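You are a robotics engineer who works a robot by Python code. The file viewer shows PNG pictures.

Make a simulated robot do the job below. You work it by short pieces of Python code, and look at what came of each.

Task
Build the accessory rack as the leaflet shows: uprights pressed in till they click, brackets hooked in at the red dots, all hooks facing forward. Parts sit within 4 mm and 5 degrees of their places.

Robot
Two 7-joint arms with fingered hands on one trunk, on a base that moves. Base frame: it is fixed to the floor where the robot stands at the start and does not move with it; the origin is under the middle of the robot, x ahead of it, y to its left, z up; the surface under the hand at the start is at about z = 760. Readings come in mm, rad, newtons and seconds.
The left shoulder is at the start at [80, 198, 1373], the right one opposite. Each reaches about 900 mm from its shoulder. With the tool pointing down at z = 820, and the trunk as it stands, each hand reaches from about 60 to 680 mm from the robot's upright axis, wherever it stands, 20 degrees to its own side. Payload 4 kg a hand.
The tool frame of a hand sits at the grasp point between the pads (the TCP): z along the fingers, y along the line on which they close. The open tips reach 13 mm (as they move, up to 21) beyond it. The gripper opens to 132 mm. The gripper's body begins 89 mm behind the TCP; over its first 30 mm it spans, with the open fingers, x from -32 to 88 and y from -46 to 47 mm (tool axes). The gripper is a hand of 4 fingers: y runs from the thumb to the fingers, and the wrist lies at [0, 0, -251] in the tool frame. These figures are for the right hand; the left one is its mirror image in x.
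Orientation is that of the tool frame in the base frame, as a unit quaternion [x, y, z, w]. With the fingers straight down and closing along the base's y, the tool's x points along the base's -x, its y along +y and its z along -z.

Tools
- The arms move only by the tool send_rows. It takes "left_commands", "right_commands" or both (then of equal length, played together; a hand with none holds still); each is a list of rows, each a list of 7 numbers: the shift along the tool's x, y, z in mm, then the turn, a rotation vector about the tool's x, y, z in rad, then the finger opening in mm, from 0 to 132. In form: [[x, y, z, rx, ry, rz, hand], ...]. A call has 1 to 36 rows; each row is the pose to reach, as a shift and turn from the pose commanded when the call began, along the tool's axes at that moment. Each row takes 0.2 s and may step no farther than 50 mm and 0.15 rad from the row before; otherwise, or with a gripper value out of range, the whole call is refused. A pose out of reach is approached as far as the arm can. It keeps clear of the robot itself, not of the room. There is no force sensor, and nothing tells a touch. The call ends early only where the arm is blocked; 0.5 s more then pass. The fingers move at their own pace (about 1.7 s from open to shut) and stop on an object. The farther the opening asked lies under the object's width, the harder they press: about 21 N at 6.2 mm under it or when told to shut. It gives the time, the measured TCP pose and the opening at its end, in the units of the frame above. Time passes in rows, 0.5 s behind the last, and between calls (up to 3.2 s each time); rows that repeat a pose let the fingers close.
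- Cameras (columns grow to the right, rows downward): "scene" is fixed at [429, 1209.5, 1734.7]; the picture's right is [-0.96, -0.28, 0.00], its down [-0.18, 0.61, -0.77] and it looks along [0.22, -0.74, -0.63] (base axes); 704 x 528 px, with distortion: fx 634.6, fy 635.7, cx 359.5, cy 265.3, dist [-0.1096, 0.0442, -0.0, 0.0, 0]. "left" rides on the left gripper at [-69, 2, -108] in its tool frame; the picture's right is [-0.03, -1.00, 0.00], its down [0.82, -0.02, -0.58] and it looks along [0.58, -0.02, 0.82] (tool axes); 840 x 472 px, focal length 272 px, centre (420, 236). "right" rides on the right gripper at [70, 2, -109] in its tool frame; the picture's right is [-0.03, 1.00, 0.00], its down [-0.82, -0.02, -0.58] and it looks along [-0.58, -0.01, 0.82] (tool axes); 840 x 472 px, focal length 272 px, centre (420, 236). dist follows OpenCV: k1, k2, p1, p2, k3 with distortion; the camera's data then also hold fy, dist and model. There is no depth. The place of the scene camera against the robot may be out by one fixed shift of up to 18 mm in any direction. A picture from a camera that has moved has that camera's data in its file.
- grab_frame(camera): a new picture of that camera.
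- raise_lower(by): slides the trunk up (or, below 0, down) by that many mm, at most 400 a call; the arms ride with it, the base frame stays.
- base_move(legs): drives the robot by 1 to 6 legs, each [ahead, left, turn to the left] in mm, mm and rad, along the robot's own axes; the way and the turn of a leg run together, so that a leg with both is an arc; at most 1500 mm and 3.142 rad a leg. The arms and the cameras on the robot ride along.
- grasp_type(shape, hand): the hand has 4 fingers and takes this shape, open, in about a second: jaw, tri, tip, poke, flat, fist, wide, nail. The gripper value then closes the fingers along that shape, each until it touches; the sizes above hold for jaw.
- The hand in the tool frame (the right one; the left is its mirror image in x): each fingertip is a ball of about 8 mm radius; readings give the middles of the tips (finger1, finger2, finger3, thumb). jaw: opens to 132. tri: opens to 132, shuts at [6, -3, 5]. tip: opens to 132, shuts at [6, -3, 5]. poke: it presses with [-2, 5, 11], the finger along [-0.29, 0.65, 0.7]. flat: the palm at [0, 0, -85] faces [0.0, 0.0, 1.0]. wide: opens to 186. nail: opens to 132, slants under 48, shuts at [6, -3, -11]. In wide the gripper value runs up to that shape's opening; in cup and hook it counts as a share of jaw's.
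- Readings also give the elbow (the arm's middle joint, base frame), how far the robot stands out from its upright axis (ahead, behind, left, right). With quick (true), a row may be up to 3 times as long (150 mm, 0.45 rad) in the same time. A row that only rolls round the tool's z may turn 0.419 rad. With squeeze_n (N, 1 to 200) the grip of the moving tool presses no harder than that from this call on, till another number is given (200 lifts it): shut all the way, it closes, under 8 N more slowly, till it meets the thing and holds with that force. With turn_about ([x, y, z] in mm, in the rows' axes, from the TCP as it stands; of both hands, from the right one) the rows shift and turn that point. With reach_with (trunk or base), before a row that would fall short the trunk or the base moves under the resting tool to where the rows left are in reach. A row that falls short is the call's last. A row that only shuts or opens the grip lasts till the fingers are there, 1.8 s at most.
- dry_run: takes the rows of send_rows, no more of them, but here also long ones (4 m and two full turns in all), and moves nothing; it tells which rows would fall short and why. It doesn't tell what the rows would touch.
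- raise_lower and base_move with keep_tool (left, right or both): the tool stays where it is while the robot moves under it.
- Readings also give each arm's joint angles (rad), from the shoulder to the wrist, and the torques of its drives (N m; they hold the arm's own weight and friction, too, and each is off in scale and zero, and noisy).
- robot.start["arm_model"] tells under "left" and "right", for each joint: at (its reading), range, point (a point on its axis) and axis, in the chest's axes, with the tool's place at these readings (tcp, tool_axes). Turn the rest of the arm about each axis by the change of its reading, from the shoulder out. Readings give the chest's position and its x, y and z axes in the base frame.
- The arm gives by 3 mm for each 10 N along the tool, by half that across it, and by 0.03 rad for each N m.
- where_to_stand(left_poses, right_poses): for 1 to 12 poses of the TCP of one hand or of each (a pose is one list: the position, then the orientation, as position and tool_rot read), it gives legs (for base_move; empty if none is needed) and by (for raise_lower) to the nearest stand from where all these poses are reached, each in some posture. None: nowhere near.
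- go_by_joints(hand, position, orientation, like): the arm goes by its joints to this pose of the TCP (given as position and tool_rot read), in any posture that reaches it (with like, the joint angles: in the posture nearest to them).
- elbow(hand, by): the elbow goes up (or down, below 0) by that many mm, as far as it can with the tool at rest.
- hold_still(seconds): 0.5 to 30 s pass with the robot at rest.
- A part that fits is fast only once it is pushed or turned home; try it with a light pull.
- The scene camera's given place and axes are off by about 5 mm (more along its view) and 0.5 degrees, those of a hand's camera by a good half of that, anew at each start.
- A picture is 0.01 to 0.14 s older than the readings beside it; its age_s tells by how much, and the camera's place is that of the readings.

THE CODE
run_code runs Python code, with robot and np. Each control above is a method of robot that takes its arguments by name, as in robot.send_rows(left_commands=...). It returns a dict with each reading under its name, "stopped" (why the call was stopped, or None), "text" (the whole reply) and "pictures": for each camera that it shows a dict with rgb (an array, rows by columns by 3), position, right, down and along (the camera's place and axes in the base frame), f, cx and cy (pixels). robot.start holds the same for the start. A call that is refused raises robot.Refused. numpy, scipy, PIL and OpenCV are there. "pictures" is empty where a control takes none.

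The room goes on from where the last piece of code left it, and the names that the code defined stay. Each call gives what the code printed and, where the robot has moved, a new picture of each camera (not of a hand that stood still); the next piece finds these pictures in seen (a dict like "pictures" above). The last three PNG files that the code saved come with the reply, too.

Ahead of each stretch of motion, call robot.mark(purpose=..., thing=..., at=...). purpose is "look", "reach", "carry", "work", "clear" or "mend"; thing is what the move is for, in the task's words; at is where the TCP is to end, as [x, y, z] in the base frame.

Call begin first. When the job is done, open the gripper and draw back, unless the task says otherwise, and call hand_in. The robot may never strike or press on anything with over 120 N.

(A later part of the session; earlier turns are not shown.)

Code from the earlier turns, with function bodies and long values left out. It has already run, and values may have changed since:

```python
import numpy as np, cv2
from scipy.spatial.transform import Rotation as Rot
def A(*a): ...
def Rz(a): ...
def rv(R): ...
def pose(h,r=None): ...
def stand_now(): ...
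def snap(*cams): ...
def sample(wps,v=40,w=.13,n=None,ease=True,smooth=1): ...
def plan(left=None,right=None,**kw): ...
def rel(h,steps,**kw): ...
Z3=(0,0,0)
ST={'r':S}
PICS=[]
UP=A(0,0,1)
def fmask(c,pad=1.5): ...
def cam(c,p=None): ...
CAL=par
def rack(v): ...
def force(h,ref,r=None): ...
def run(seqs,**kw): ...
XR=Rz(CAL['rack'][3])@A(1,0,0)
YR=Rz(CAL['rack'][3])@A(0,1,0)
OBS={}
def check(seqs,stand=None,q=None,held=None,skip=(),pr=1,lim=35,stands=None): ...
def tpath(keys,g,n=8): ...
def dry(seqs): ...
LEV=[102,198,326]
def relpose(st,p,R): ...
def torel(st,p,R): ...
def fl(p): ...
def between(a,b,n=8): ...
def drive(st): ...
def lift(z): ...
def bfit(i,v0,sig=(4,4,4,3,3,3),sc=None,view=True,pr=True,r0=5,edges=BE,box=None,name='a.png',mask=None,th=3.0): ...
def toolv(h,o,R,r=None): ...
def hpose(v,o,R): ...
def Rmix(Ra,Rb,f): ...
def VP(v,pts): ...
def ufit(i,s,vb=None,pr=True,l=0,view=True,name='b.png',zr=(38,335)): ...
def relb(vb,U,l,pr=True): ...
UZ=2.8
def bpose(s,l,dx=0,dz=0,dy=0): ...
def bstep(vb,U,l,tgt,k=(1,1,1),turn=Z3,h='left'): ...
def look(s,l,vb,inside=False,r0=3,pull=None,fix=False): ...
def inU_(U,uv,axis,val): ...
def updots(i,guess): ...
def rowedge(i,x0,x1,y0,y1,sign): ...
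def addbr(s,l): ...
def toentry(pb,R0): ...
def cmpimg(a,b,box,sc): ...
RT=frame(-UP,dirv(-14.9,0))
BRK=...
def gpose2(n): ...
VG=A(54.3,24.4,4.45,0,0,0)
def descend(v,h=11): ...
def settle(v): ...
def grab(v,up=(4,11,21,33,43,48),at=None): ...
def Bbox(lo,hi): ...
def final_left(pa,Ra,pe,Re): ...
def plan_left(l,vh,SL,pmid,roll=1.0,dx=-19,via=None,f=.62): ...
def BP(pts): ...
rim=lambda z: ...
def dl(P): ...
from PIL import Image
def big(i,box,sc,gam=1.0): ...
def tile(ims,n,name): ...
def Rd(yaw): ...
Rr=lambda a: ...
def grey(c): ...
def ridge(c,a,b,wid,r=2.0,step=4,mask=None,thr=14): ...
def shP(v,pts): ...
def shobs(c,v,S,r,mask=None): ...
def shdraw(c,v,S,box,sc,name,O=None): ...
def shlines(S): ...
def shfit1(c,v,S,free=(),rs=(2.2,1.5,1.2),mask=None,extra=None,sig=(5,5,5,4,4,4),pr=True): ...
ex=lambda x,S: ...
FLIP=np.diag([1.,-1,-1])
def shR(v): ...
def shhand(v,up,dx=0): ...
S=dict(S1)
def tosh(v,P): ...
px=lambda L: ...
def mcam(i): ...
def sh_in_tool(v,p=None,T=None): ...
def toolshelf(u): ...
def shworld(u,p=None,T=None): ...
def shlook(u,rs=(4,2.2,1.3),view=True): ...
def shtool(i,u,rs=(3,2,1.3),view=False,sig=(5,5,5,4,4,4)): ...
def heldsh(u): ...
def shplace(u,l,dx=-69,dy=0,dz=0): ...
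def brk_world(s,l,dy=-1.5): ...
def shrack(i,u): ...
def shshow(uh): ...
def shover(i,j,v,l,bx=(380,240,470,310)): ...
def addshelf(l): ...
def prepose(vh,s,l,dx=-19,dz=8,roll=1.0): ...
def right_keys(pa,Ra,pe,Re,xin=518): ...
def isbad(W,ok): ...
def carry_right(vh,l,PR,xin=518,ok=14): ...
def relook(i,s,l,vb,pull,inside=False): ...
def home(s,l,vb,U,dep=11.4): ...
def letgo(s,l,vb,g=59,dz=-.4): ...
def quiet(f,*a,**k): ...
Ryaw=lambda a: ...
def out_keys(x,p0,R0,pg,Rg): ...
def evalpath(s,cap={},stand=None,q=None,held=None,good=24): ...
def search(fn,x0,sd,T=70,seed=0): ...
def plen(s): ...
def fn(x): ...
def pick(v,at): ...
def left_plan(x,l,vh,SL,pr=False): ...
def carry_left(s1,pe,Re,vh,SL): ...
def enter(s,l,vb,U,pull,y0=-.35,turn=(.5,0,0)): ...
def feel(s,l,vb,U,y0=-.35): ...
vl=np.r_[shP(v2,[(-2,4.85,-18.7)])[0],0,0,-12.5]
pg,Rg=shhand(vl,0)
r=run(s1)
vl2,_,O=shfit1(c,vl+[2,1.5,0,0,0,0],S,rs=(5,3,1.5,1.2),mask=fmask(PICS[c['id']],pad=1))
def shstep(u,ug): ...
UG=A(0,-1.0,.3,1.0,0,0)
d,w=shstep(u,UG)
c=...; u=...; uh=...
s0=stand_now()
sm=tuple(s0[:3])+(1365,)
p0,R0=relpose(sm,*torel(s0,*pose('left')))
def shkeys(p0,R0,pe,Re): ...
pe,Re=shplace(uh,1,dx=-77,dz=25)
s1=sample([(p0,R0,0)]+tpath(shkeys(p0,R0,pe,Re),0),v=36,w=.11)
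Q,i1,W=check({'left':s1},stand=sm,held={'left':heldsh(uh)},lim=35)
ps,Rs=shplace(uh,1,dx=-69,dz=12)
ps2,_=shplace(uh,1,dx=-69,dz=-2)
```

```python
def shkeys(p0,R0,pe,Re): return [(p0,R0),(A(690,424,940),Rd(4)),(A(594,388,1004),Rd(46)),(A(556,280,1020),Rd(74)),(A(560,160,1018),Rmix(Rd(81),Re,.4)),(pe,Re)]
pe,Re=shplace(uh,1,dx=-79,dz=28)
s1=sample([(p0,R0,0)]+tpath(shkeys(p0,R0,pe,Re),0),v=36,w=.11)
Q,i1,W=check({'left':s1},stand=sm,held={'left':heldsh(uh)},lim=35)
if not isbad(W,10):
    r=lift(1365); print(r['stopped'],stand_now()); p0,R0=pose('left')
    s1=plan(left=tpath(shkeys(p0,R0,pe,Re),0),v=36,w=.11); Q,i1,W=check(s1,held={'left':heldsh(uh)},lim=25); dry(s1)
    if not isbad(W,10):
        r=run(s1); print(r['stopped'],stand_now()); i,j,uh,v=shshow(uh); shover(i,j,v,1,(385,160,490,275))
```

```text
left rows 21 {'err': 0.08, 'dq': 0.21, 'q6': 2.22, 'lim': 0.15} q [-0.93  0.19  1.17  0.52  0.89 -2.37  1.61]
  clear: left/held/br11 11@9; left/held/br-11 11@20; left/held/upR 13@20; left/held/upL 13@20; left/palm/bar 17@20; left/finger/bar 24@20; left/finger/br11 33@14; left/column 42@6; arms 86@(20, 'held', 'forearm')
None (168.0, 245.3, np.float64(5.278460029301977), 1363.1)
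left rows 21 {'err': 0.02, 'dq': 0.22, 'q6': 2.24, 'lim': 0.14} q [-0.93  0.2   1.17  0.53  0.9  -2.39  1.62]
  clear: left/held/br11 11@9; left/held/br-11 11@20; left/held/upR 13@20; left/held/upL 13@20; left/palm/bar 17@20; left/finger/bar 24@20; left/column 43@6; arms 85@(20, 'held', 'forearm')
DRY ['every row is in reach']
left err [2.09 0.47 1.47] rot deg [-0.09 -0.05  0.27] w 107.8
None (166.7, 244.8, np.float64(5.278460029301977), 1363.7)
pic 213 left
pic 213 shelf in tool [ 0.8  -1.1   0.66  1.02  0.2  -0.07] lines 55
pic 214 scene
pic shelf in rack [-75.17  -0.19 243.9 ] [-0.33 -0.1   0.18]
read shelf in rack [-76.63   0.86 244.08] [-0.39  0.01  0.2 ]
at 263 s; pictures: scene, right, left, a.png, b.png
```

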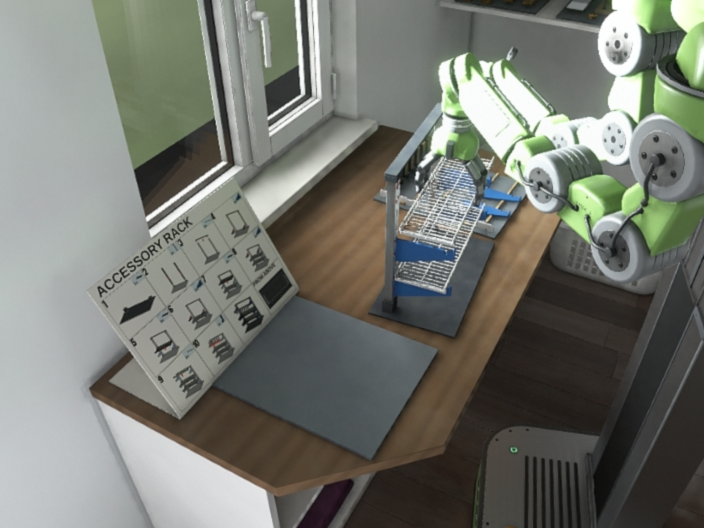

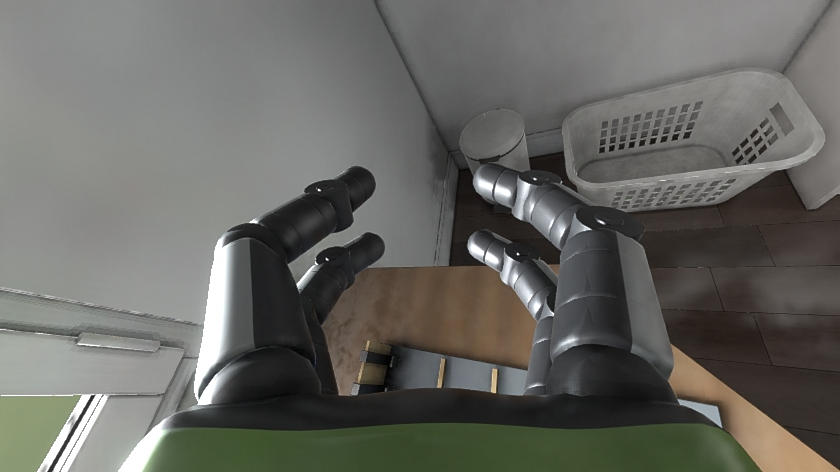

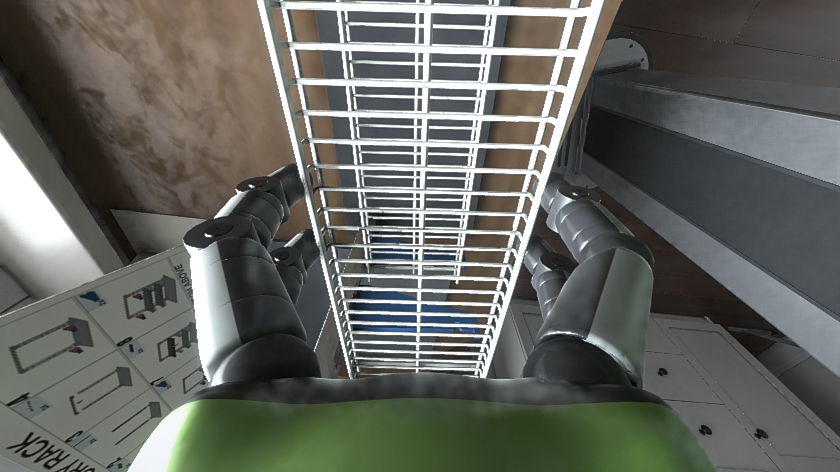

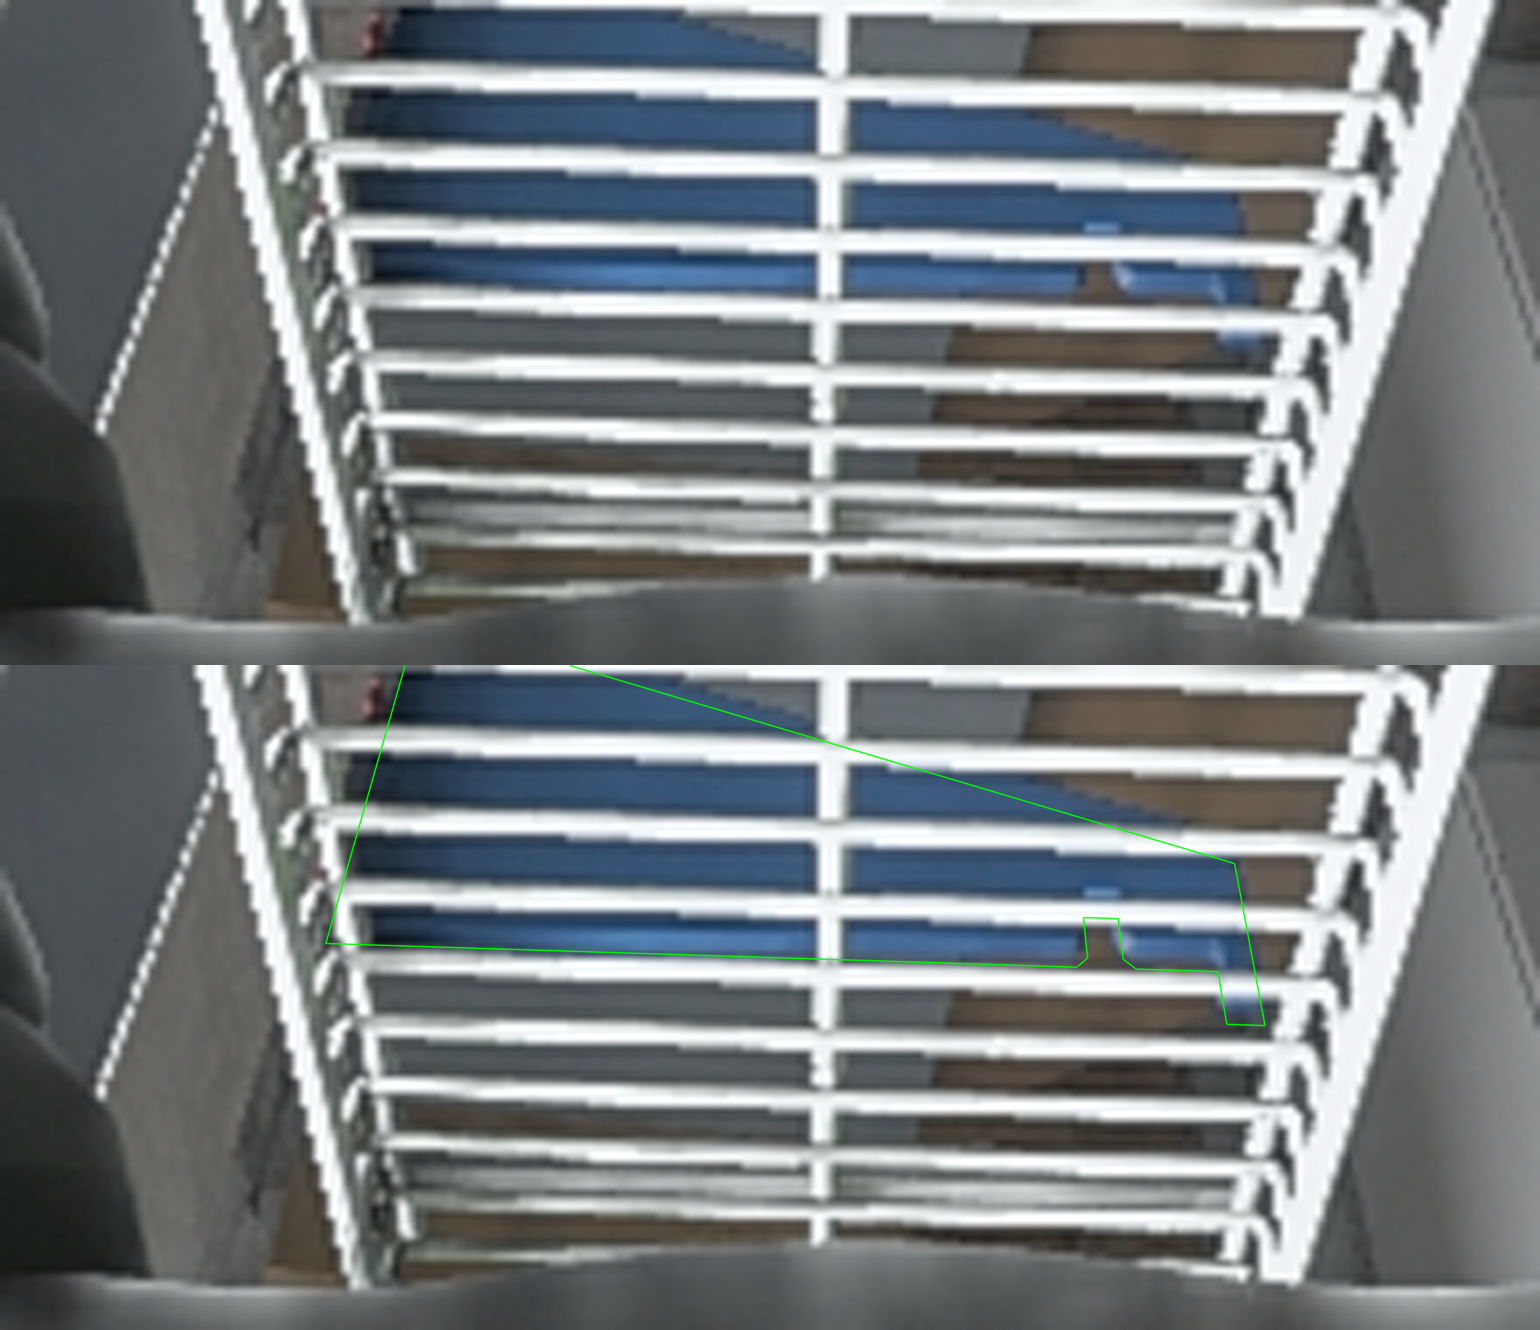

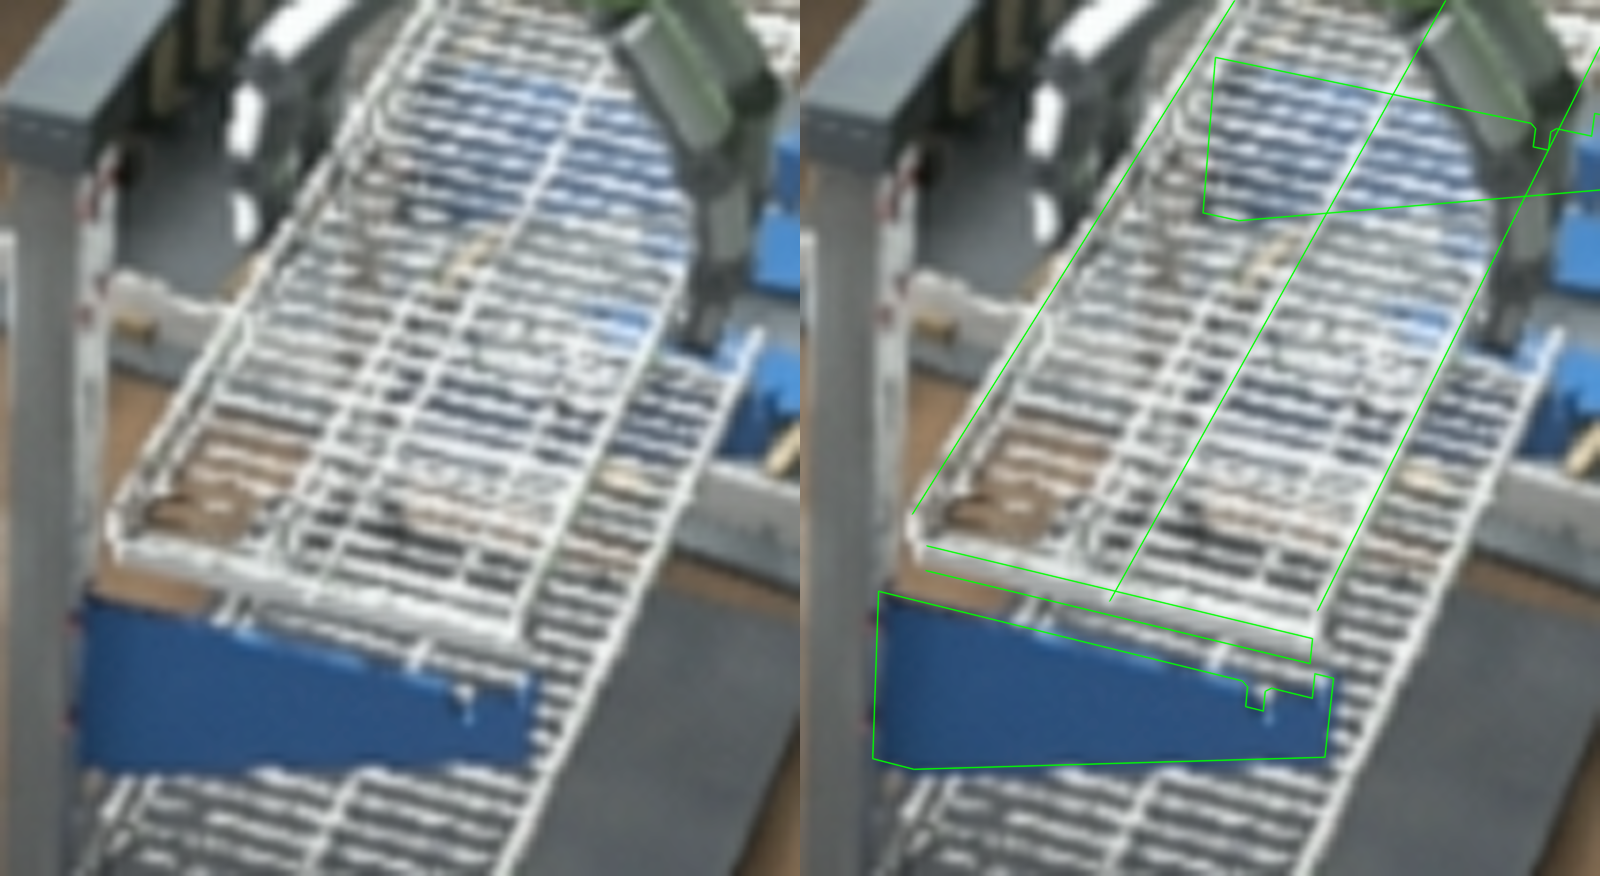

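```python
d=7.0*XR-2.5*YR-18*UP; w=Rz(CAL['rack'][3])@A(.45,0,-.15)
rel('left',[(d*A(.8,.8,.45),w*.7,0),(d,w,0)])
i,j,uh,v=shshow(uh); shover(i,j,v,1,(385,160,490,275))
```

```text
left p [579.9  68.2 991.1] err [ 1.82 -0.84 -0.43] rot deg [-0.2   0.15  0.26] w 107.8
pic 215 left
pic 215 shelf in tool [ 0.74 -1.05  0.71  1.09  0.24 -0.07] lines 55
pic 216 scene
pic shelf in rack [-68.35  -2.38 224.36] [-0.03  0.08  0.15]
read shelf in rack [-69.69  -3.02 224.13] [-0.04  0.26  0.04]
at 264 s; pictures: scene, left, a.png, b.png
```

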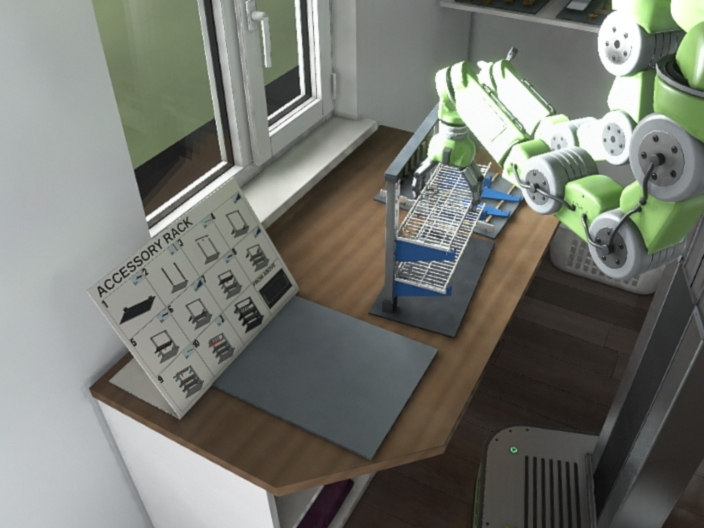

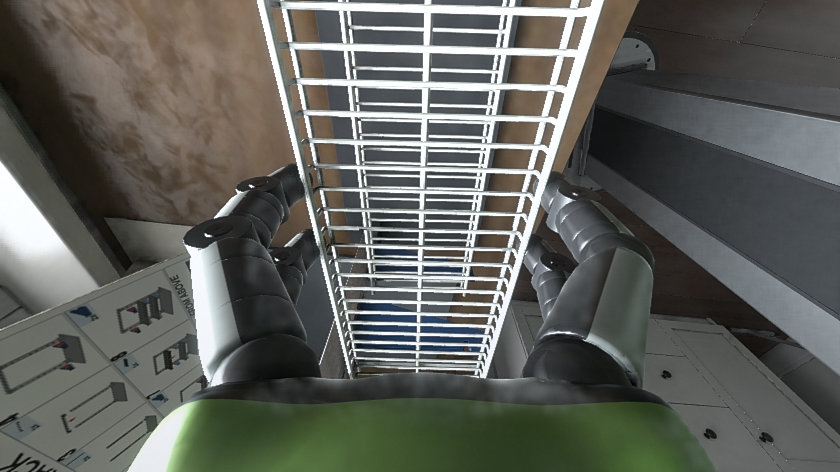

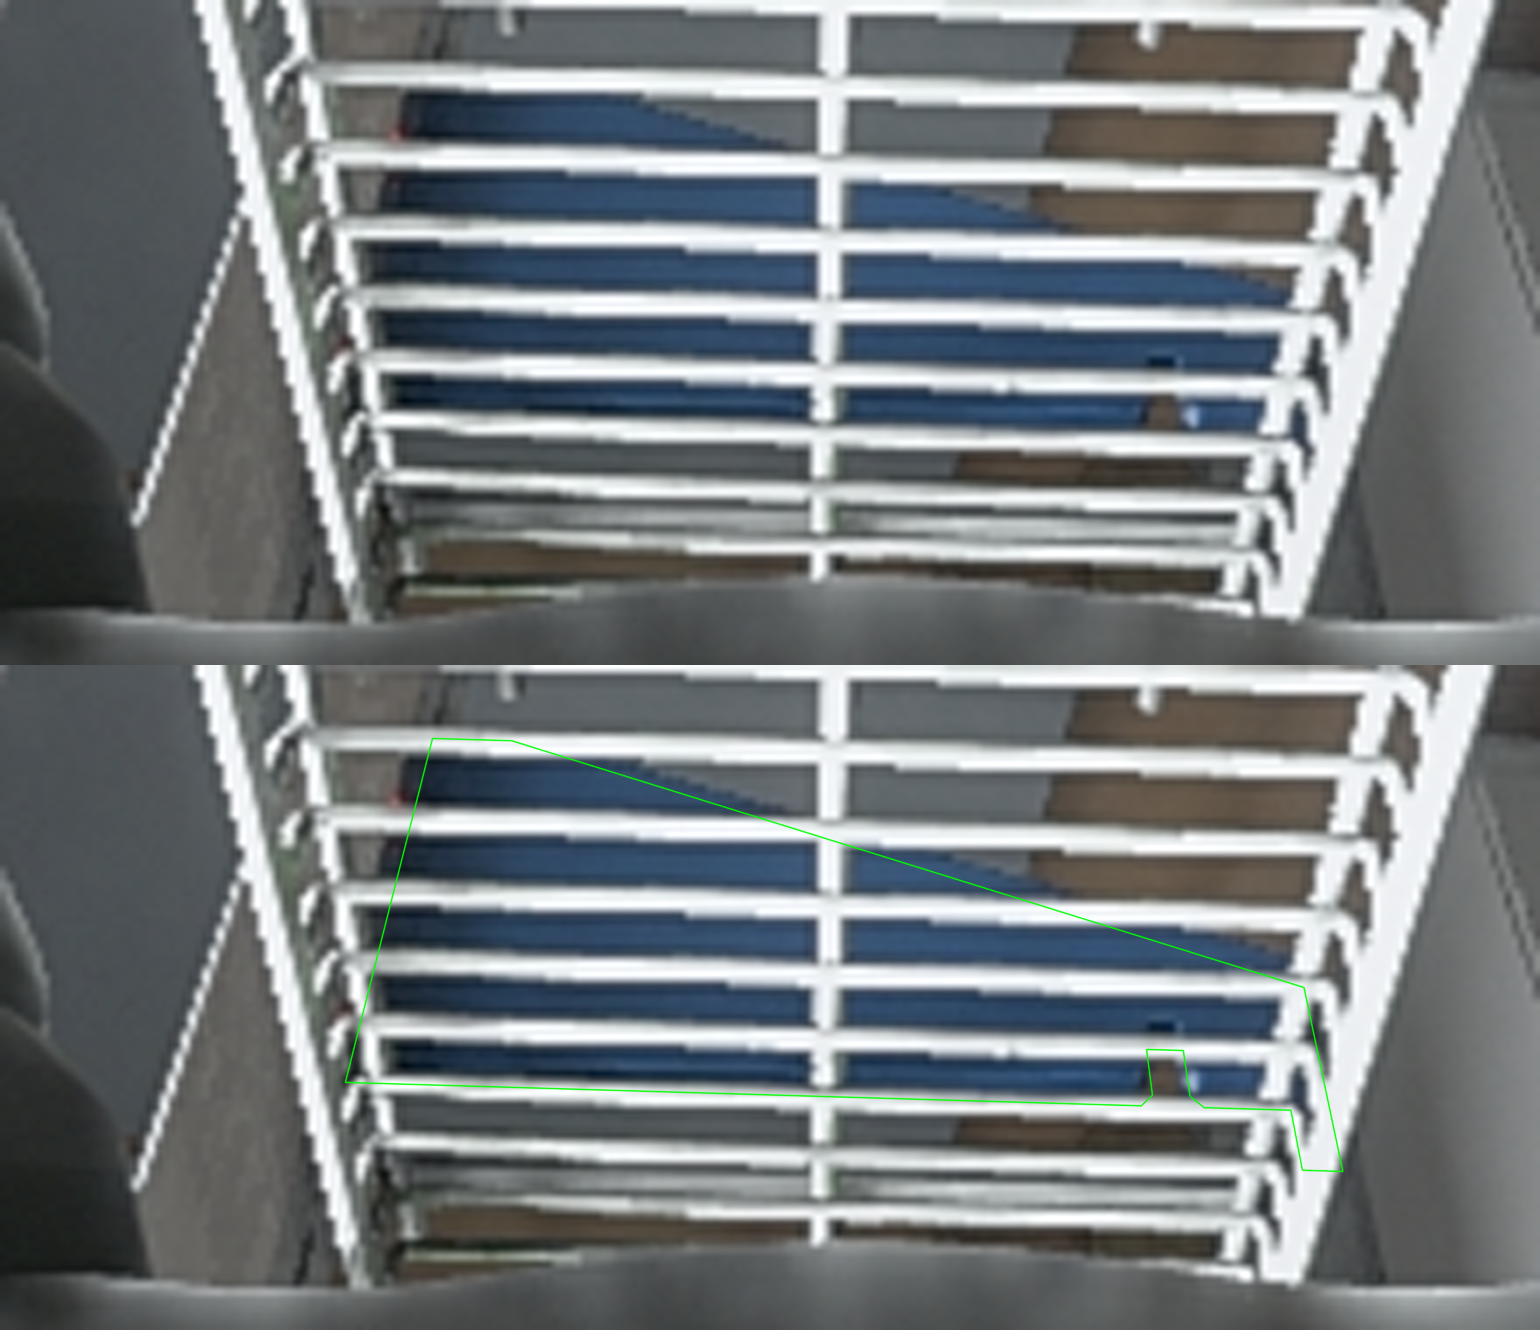

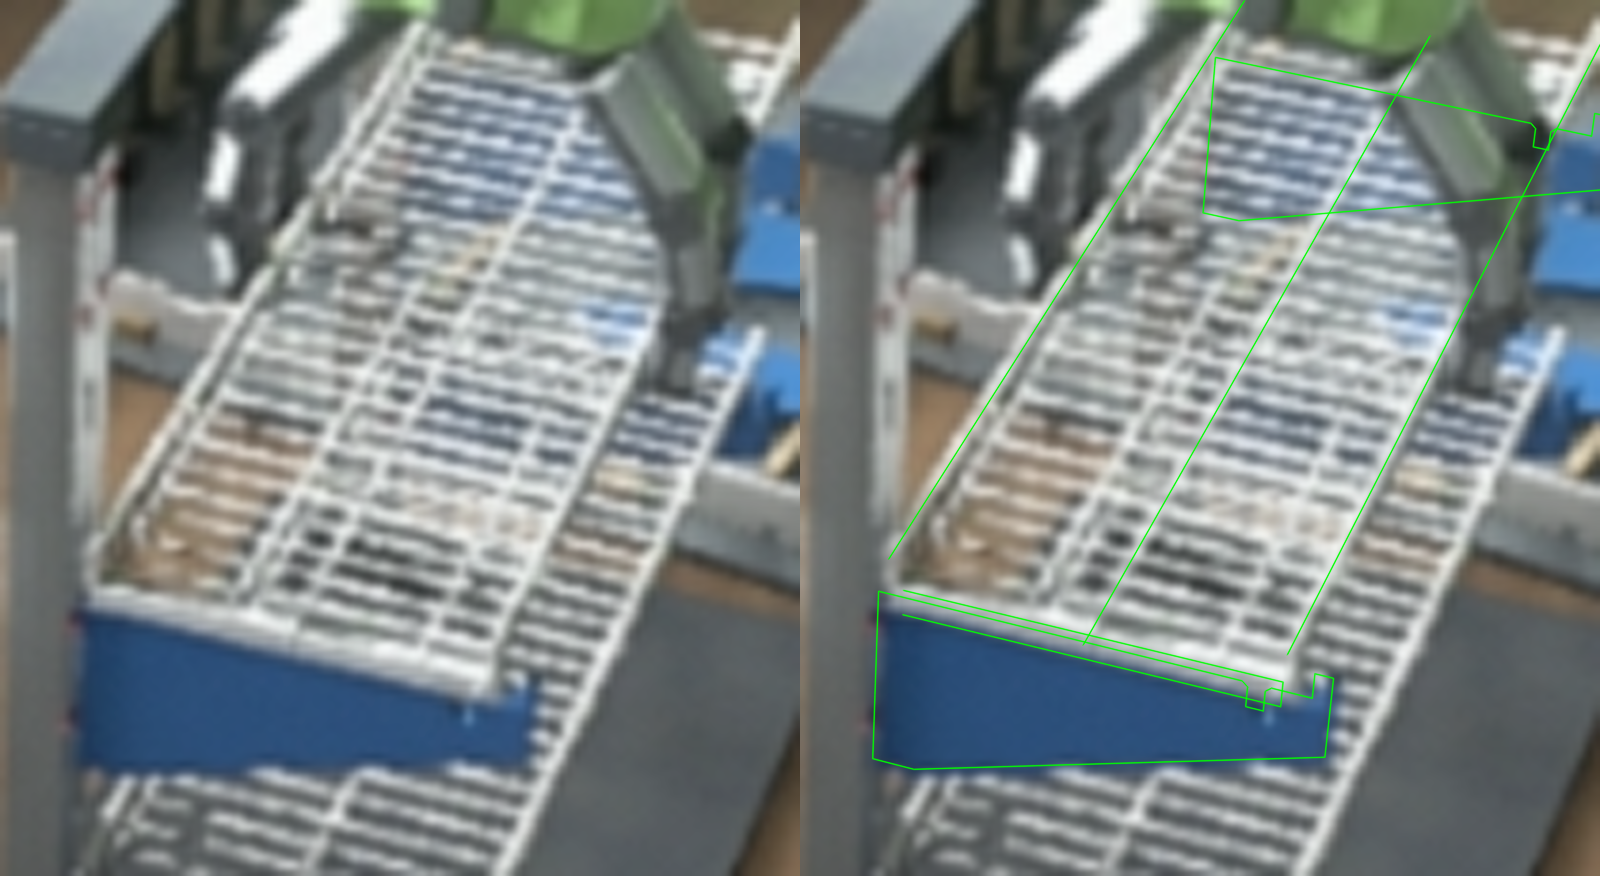

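```python
ref=ST['r']; d=.6*XR+0.3*YR-12.3*UP
rel('left',[(d*f,Z3,0) for f in(.4,.75,1)]); print(force('left',ref))
i,j,uh2,v=shshow(uh)
if np.abs(uh2-uh)[:3].max()<1.6 and np.abs(uh2-uh)[3:].max()<1.0:
    robot.mark(purpose='clear',thing='wire shelf',at=fl(pose('left')[0]))
    rel('left',[(-.5*UP,Z3,128)]); i,j,uh2,v=shshow(uh2)
shover(i,j,v,1,(385,160,490,275))
```

```text
left p [579.1  68.7 981.3] err [ 0.39 -0.57  2.07] rot deg [-0.2   0.15  0.26] w 107.8
[ 0.4 -2.   0.2  0.5  0.1 -0. ]
pic 217 left
pic 217 shelf in tool [ 0.74 -1.1   0.72  1.05  0.47 -0.06] lines 54
pic 218 scene
pic shelf in rack [-67.53  -3.13 213.63] [ 0.18 -0.06  0.15]
read shelf in rack [-70.59  -2.62 214.32] [0.2  0.22 0.03]
left p [579.4  67.6 979.2] err [ 0.69 -1.67  0.47] rot deg [-0.2   0.15  0.26] w 128.1
pic 219 left
pic 219 shelf in tool [ 1.04 -1.17  1.72  0.21  0.69 -0.08] lines 56
pic 220 scene
pic shelf in rack [-68.34  -3.82 211.93] [ 0.4  -0.88  0.11]
read shelf in rack [-70.23  -3.38 211.21] [ 0.41 -0.62  0.05]
at 266 s; pictures: scene, left, a.png, b.png
```

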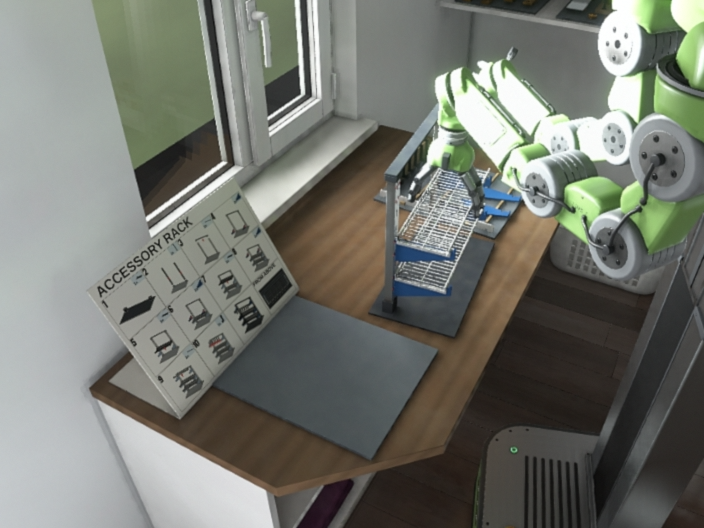

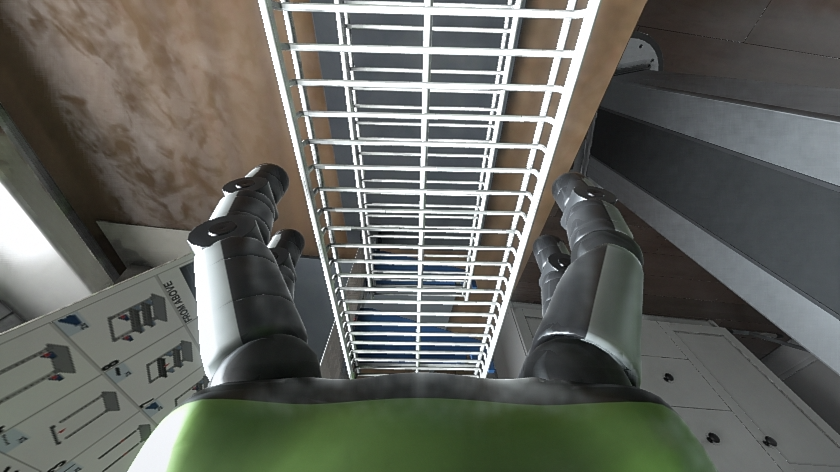

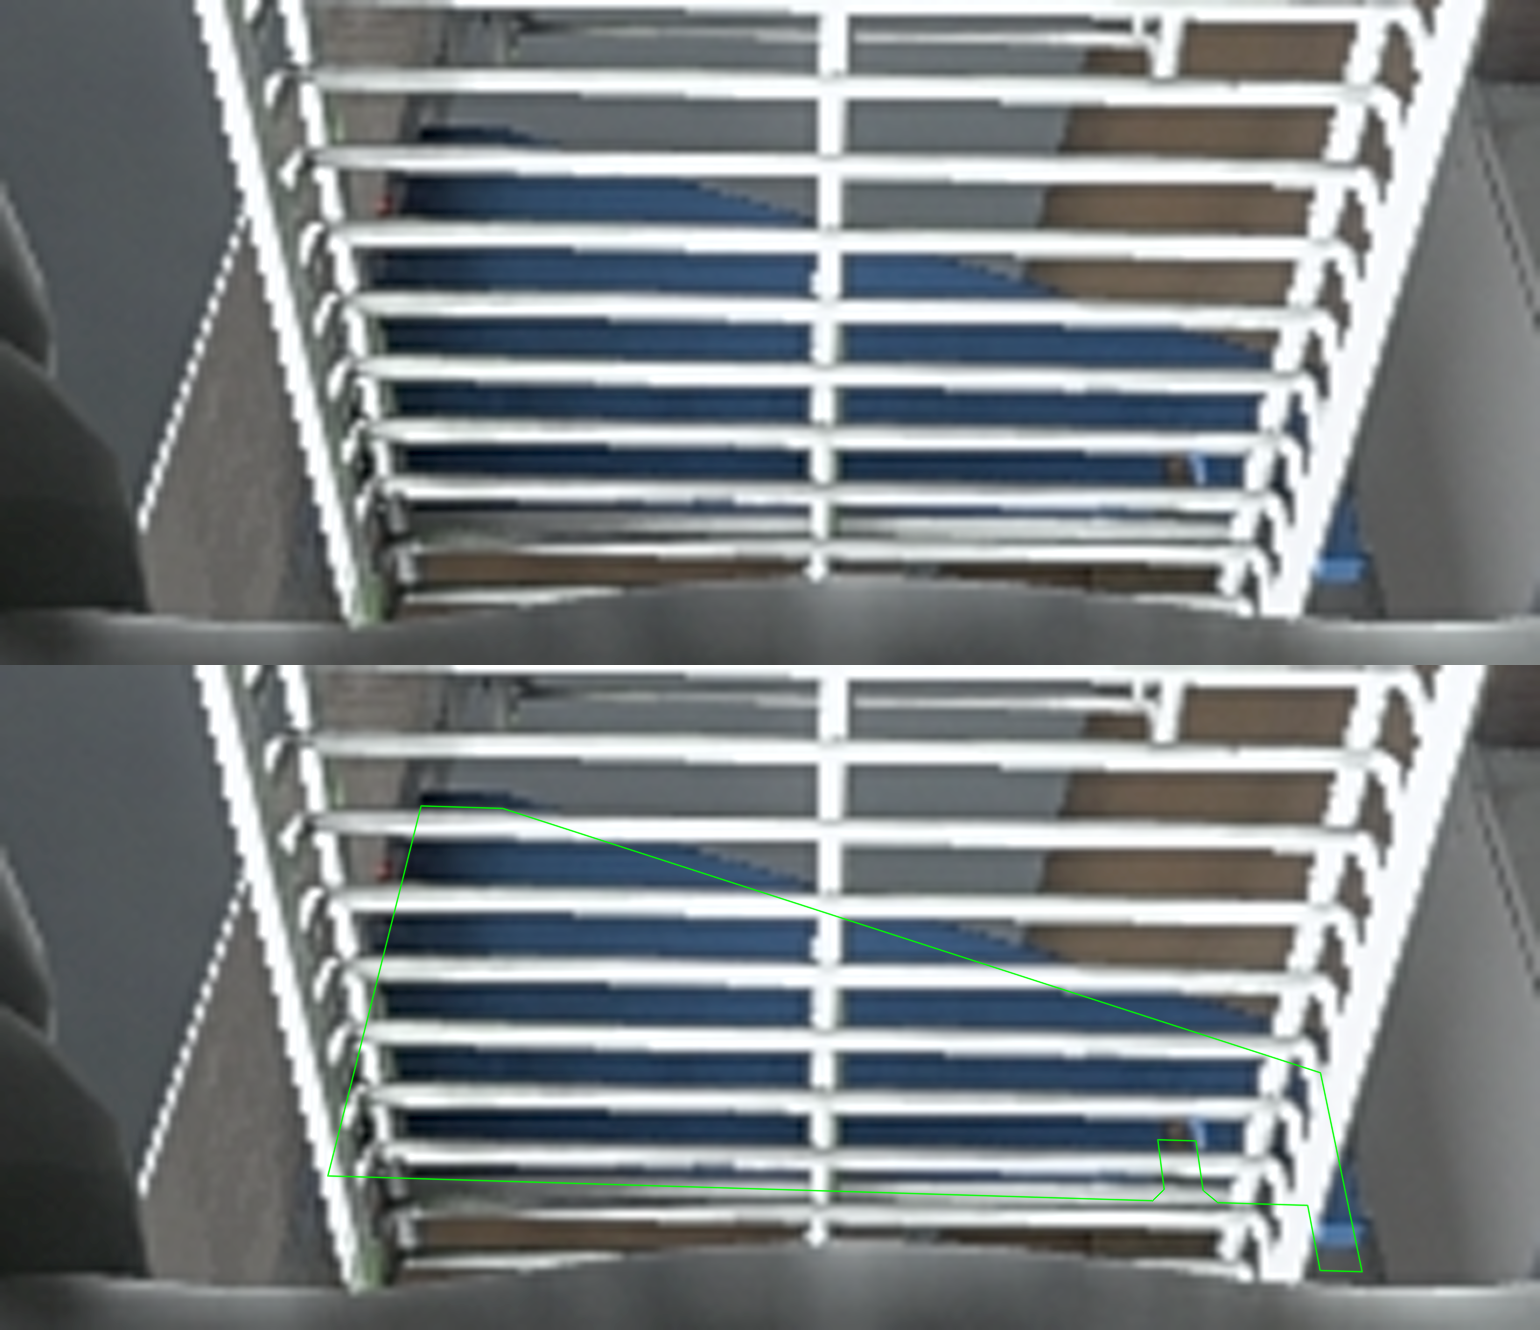

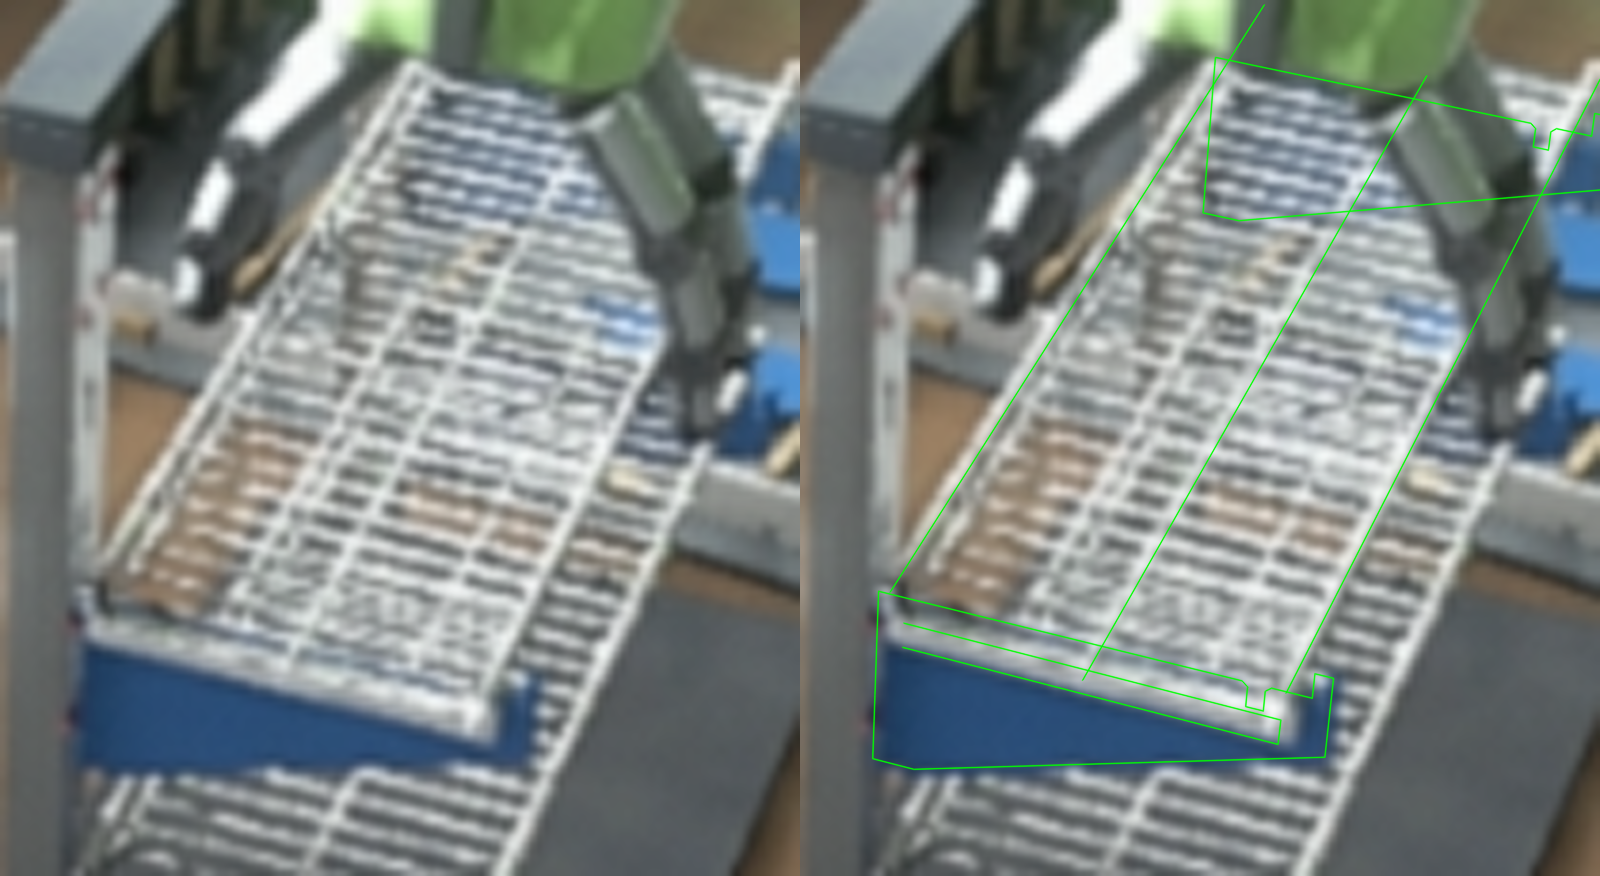

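```python
addshelf(1)
p0,R0=pose('left'); s0=stand_now(); PR3=(130,-85,5); se=PR3+(s0[3],)
pm=A(535,55,1016); Rm=Rd(30)
rows=[(p0+A(-2.5,0,9),R0,128),(p0+A(-7,.5,20),Rmix(R0,Rd(82),.7),128),(A(563,66,1010),Rd(77),122),(A(554,63,1016),Rd(69),104),(A(547,61,1017),Rd(61),88),(A(542,59,1017),Rd(53),72),(A(538,57,1016),Rd(45),60),(A(536,56,1016),Rd(37),58),(pm,Rm,58)]
s1={'left':rows}; Q,_,W=check(s1,lim=25); dry(s1)
_,_,W2=check({},q=Q,stands=between(s0,se,14),lim=45)
pa,Ra=relpose(se,*torel(s0,pm,Rm)); print(pa)
for n in('n0','n1'):
    pg,Rg=hpose(VG,BRK[n],RT); print(n)
    s2=sample([(pa,Ra,58)]+tpath([(pa,Ra),(pg+42*UP,Rg)],58)+[(pg,Rg,58)],v=38,w=.12); Q2,_,_=check({'left':s2},stand=se,q=Q,lim=40)
```

```text
left rows 9 {'err': 0.08, 'dq': 0.12, 'q6': 2.27, 'lim': 0.37} q [-1.    0.18  1.16  0.59  0.98 -2.5   0.84]
  clear: left/finger/rimB1 4@0; left/finger/rimF1 9@0; left/finger/shf1 11@0; left/palm/bar 14@0; arms 61@(8, 'camera', 'elbow'); left/column 92@0
DRY ['every row is in reach']
  clear: left/finger/rimF1 25@8; left/finger/br-11 28@3; left/finger/shf1 33@0; left/finger/upR 37@3; left/finger/rimB1 39@4; arms 61@(1, 'camera', 'elbow')
[ 497.47 -276.29 1016.  ]
n0
left rows 9 {'err': 0.01, 'dq': 0.19, 'q6': 1.81, 'lim': 0.4} q [-0.88  0.24  0.42  0.84  0.57 -1.81 -0.47]
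  clear: left/finger/tray -8@8; left/finger/table 9@8; left/finger/rail 15@8; arms 63@(0, 'camera', 'elbow'); left/column 92@7
n1
left rows 9 {'err': 0.02, 'dq': 0.18, 'q6': 1.67, 'lim': 0.41} q [-1.02  0.53  0.24  0.62  0.5  -1.67 -0.39]
  clear: left/finger/tray -8@8; left/finger/table 9@8; arms 58@(0, 'camera', 'elbow'); left/column 93@2
at 266 s; pictures: scene
```

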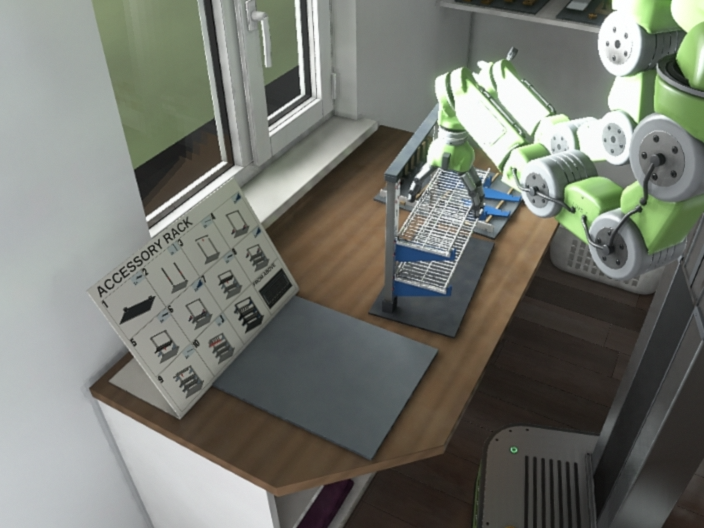

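```python
rows[0]=(p0+A(-1,0,10),R0,128); rows[1]=(p0+A(-6,.5,21),Rmix(R0,Rd(82),.7),128); s1={'left':rows}
pg,Rg=hpose(VG,BRK['n0'],RT)
robot.mark(purpose='clear',thing='wire shelf',at=fl(pm))
r=run(s1); print(r['stopped'])
if not r['stopped']:
    snap('left'); robot.mark(purpose='reach',thing='bracket',at=fl(pg))
    r=drive(PR3); print(r['stopped'],stand_now())
    p0,R0=pose('left'); print(p0); snap('left')
    s2=plan(left=tpath([(p0,R0),(p0*.45+pg*.55+20*UP,Rmix(R0,Rg,.7)),(pg+42*UP,Rg)],58),v=38,w=.13); Q,_,W=check(s2,lim=30)
    if not r['stopped'] and not isbad(W,15):
        r=run(s2); c=snap('left'); cs=snap('scene'); v=bfit(c['id'],toolv('left',BRK['n0'],RT),sig=(5,5,5,.3,.3,3))
        Image.fromarray(big(cs['id'],(370,150,510,320),7,.9)).save('b.png')
```

```text
left err [1.9 0.7 1. ] rot deg [ 0.36 -0.02 -0.23] w 58.4
None
pic 221 left
None (131.7, -83.3, np.float64(5.03153934615682), 1363.9)
[ 500.3 -274.3 1016.5]
pic 222 left
left rows 8 {'err': 0.01, 'dq': 0.2, 'q6': 1.97, 'lim': 0.41} q [-0.89  0.16  0.58  0.86  0.64 -1.97 -0.39]
  clear: arms 62@(0, 'camera', 'elbow'); left/column 92@7
left err [0.76 1.66 1.15] rot deg [ 0.11 -0.01 -0.27] w 57.6
pic 223 left
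pic 224 scene
bracket in tool [54.27 25.21 46.97 -0.32  0.09 -0.14] +- [0.08 0.09 0.18 0.25 0.26 0.07] edges [(40, 0, -0.22), (11, 0, -0.07), (25, 1, 0.12), (40, 1, -0.2), (9, 0, 0.03), (6, 0, 0.1), (6, 0, -0.06), (6, 0, 0.21), (3, 0, -0.07), (5, 0, 0.2)]
at 273 s; pictures: scene, right, left, a.png, b.png
```

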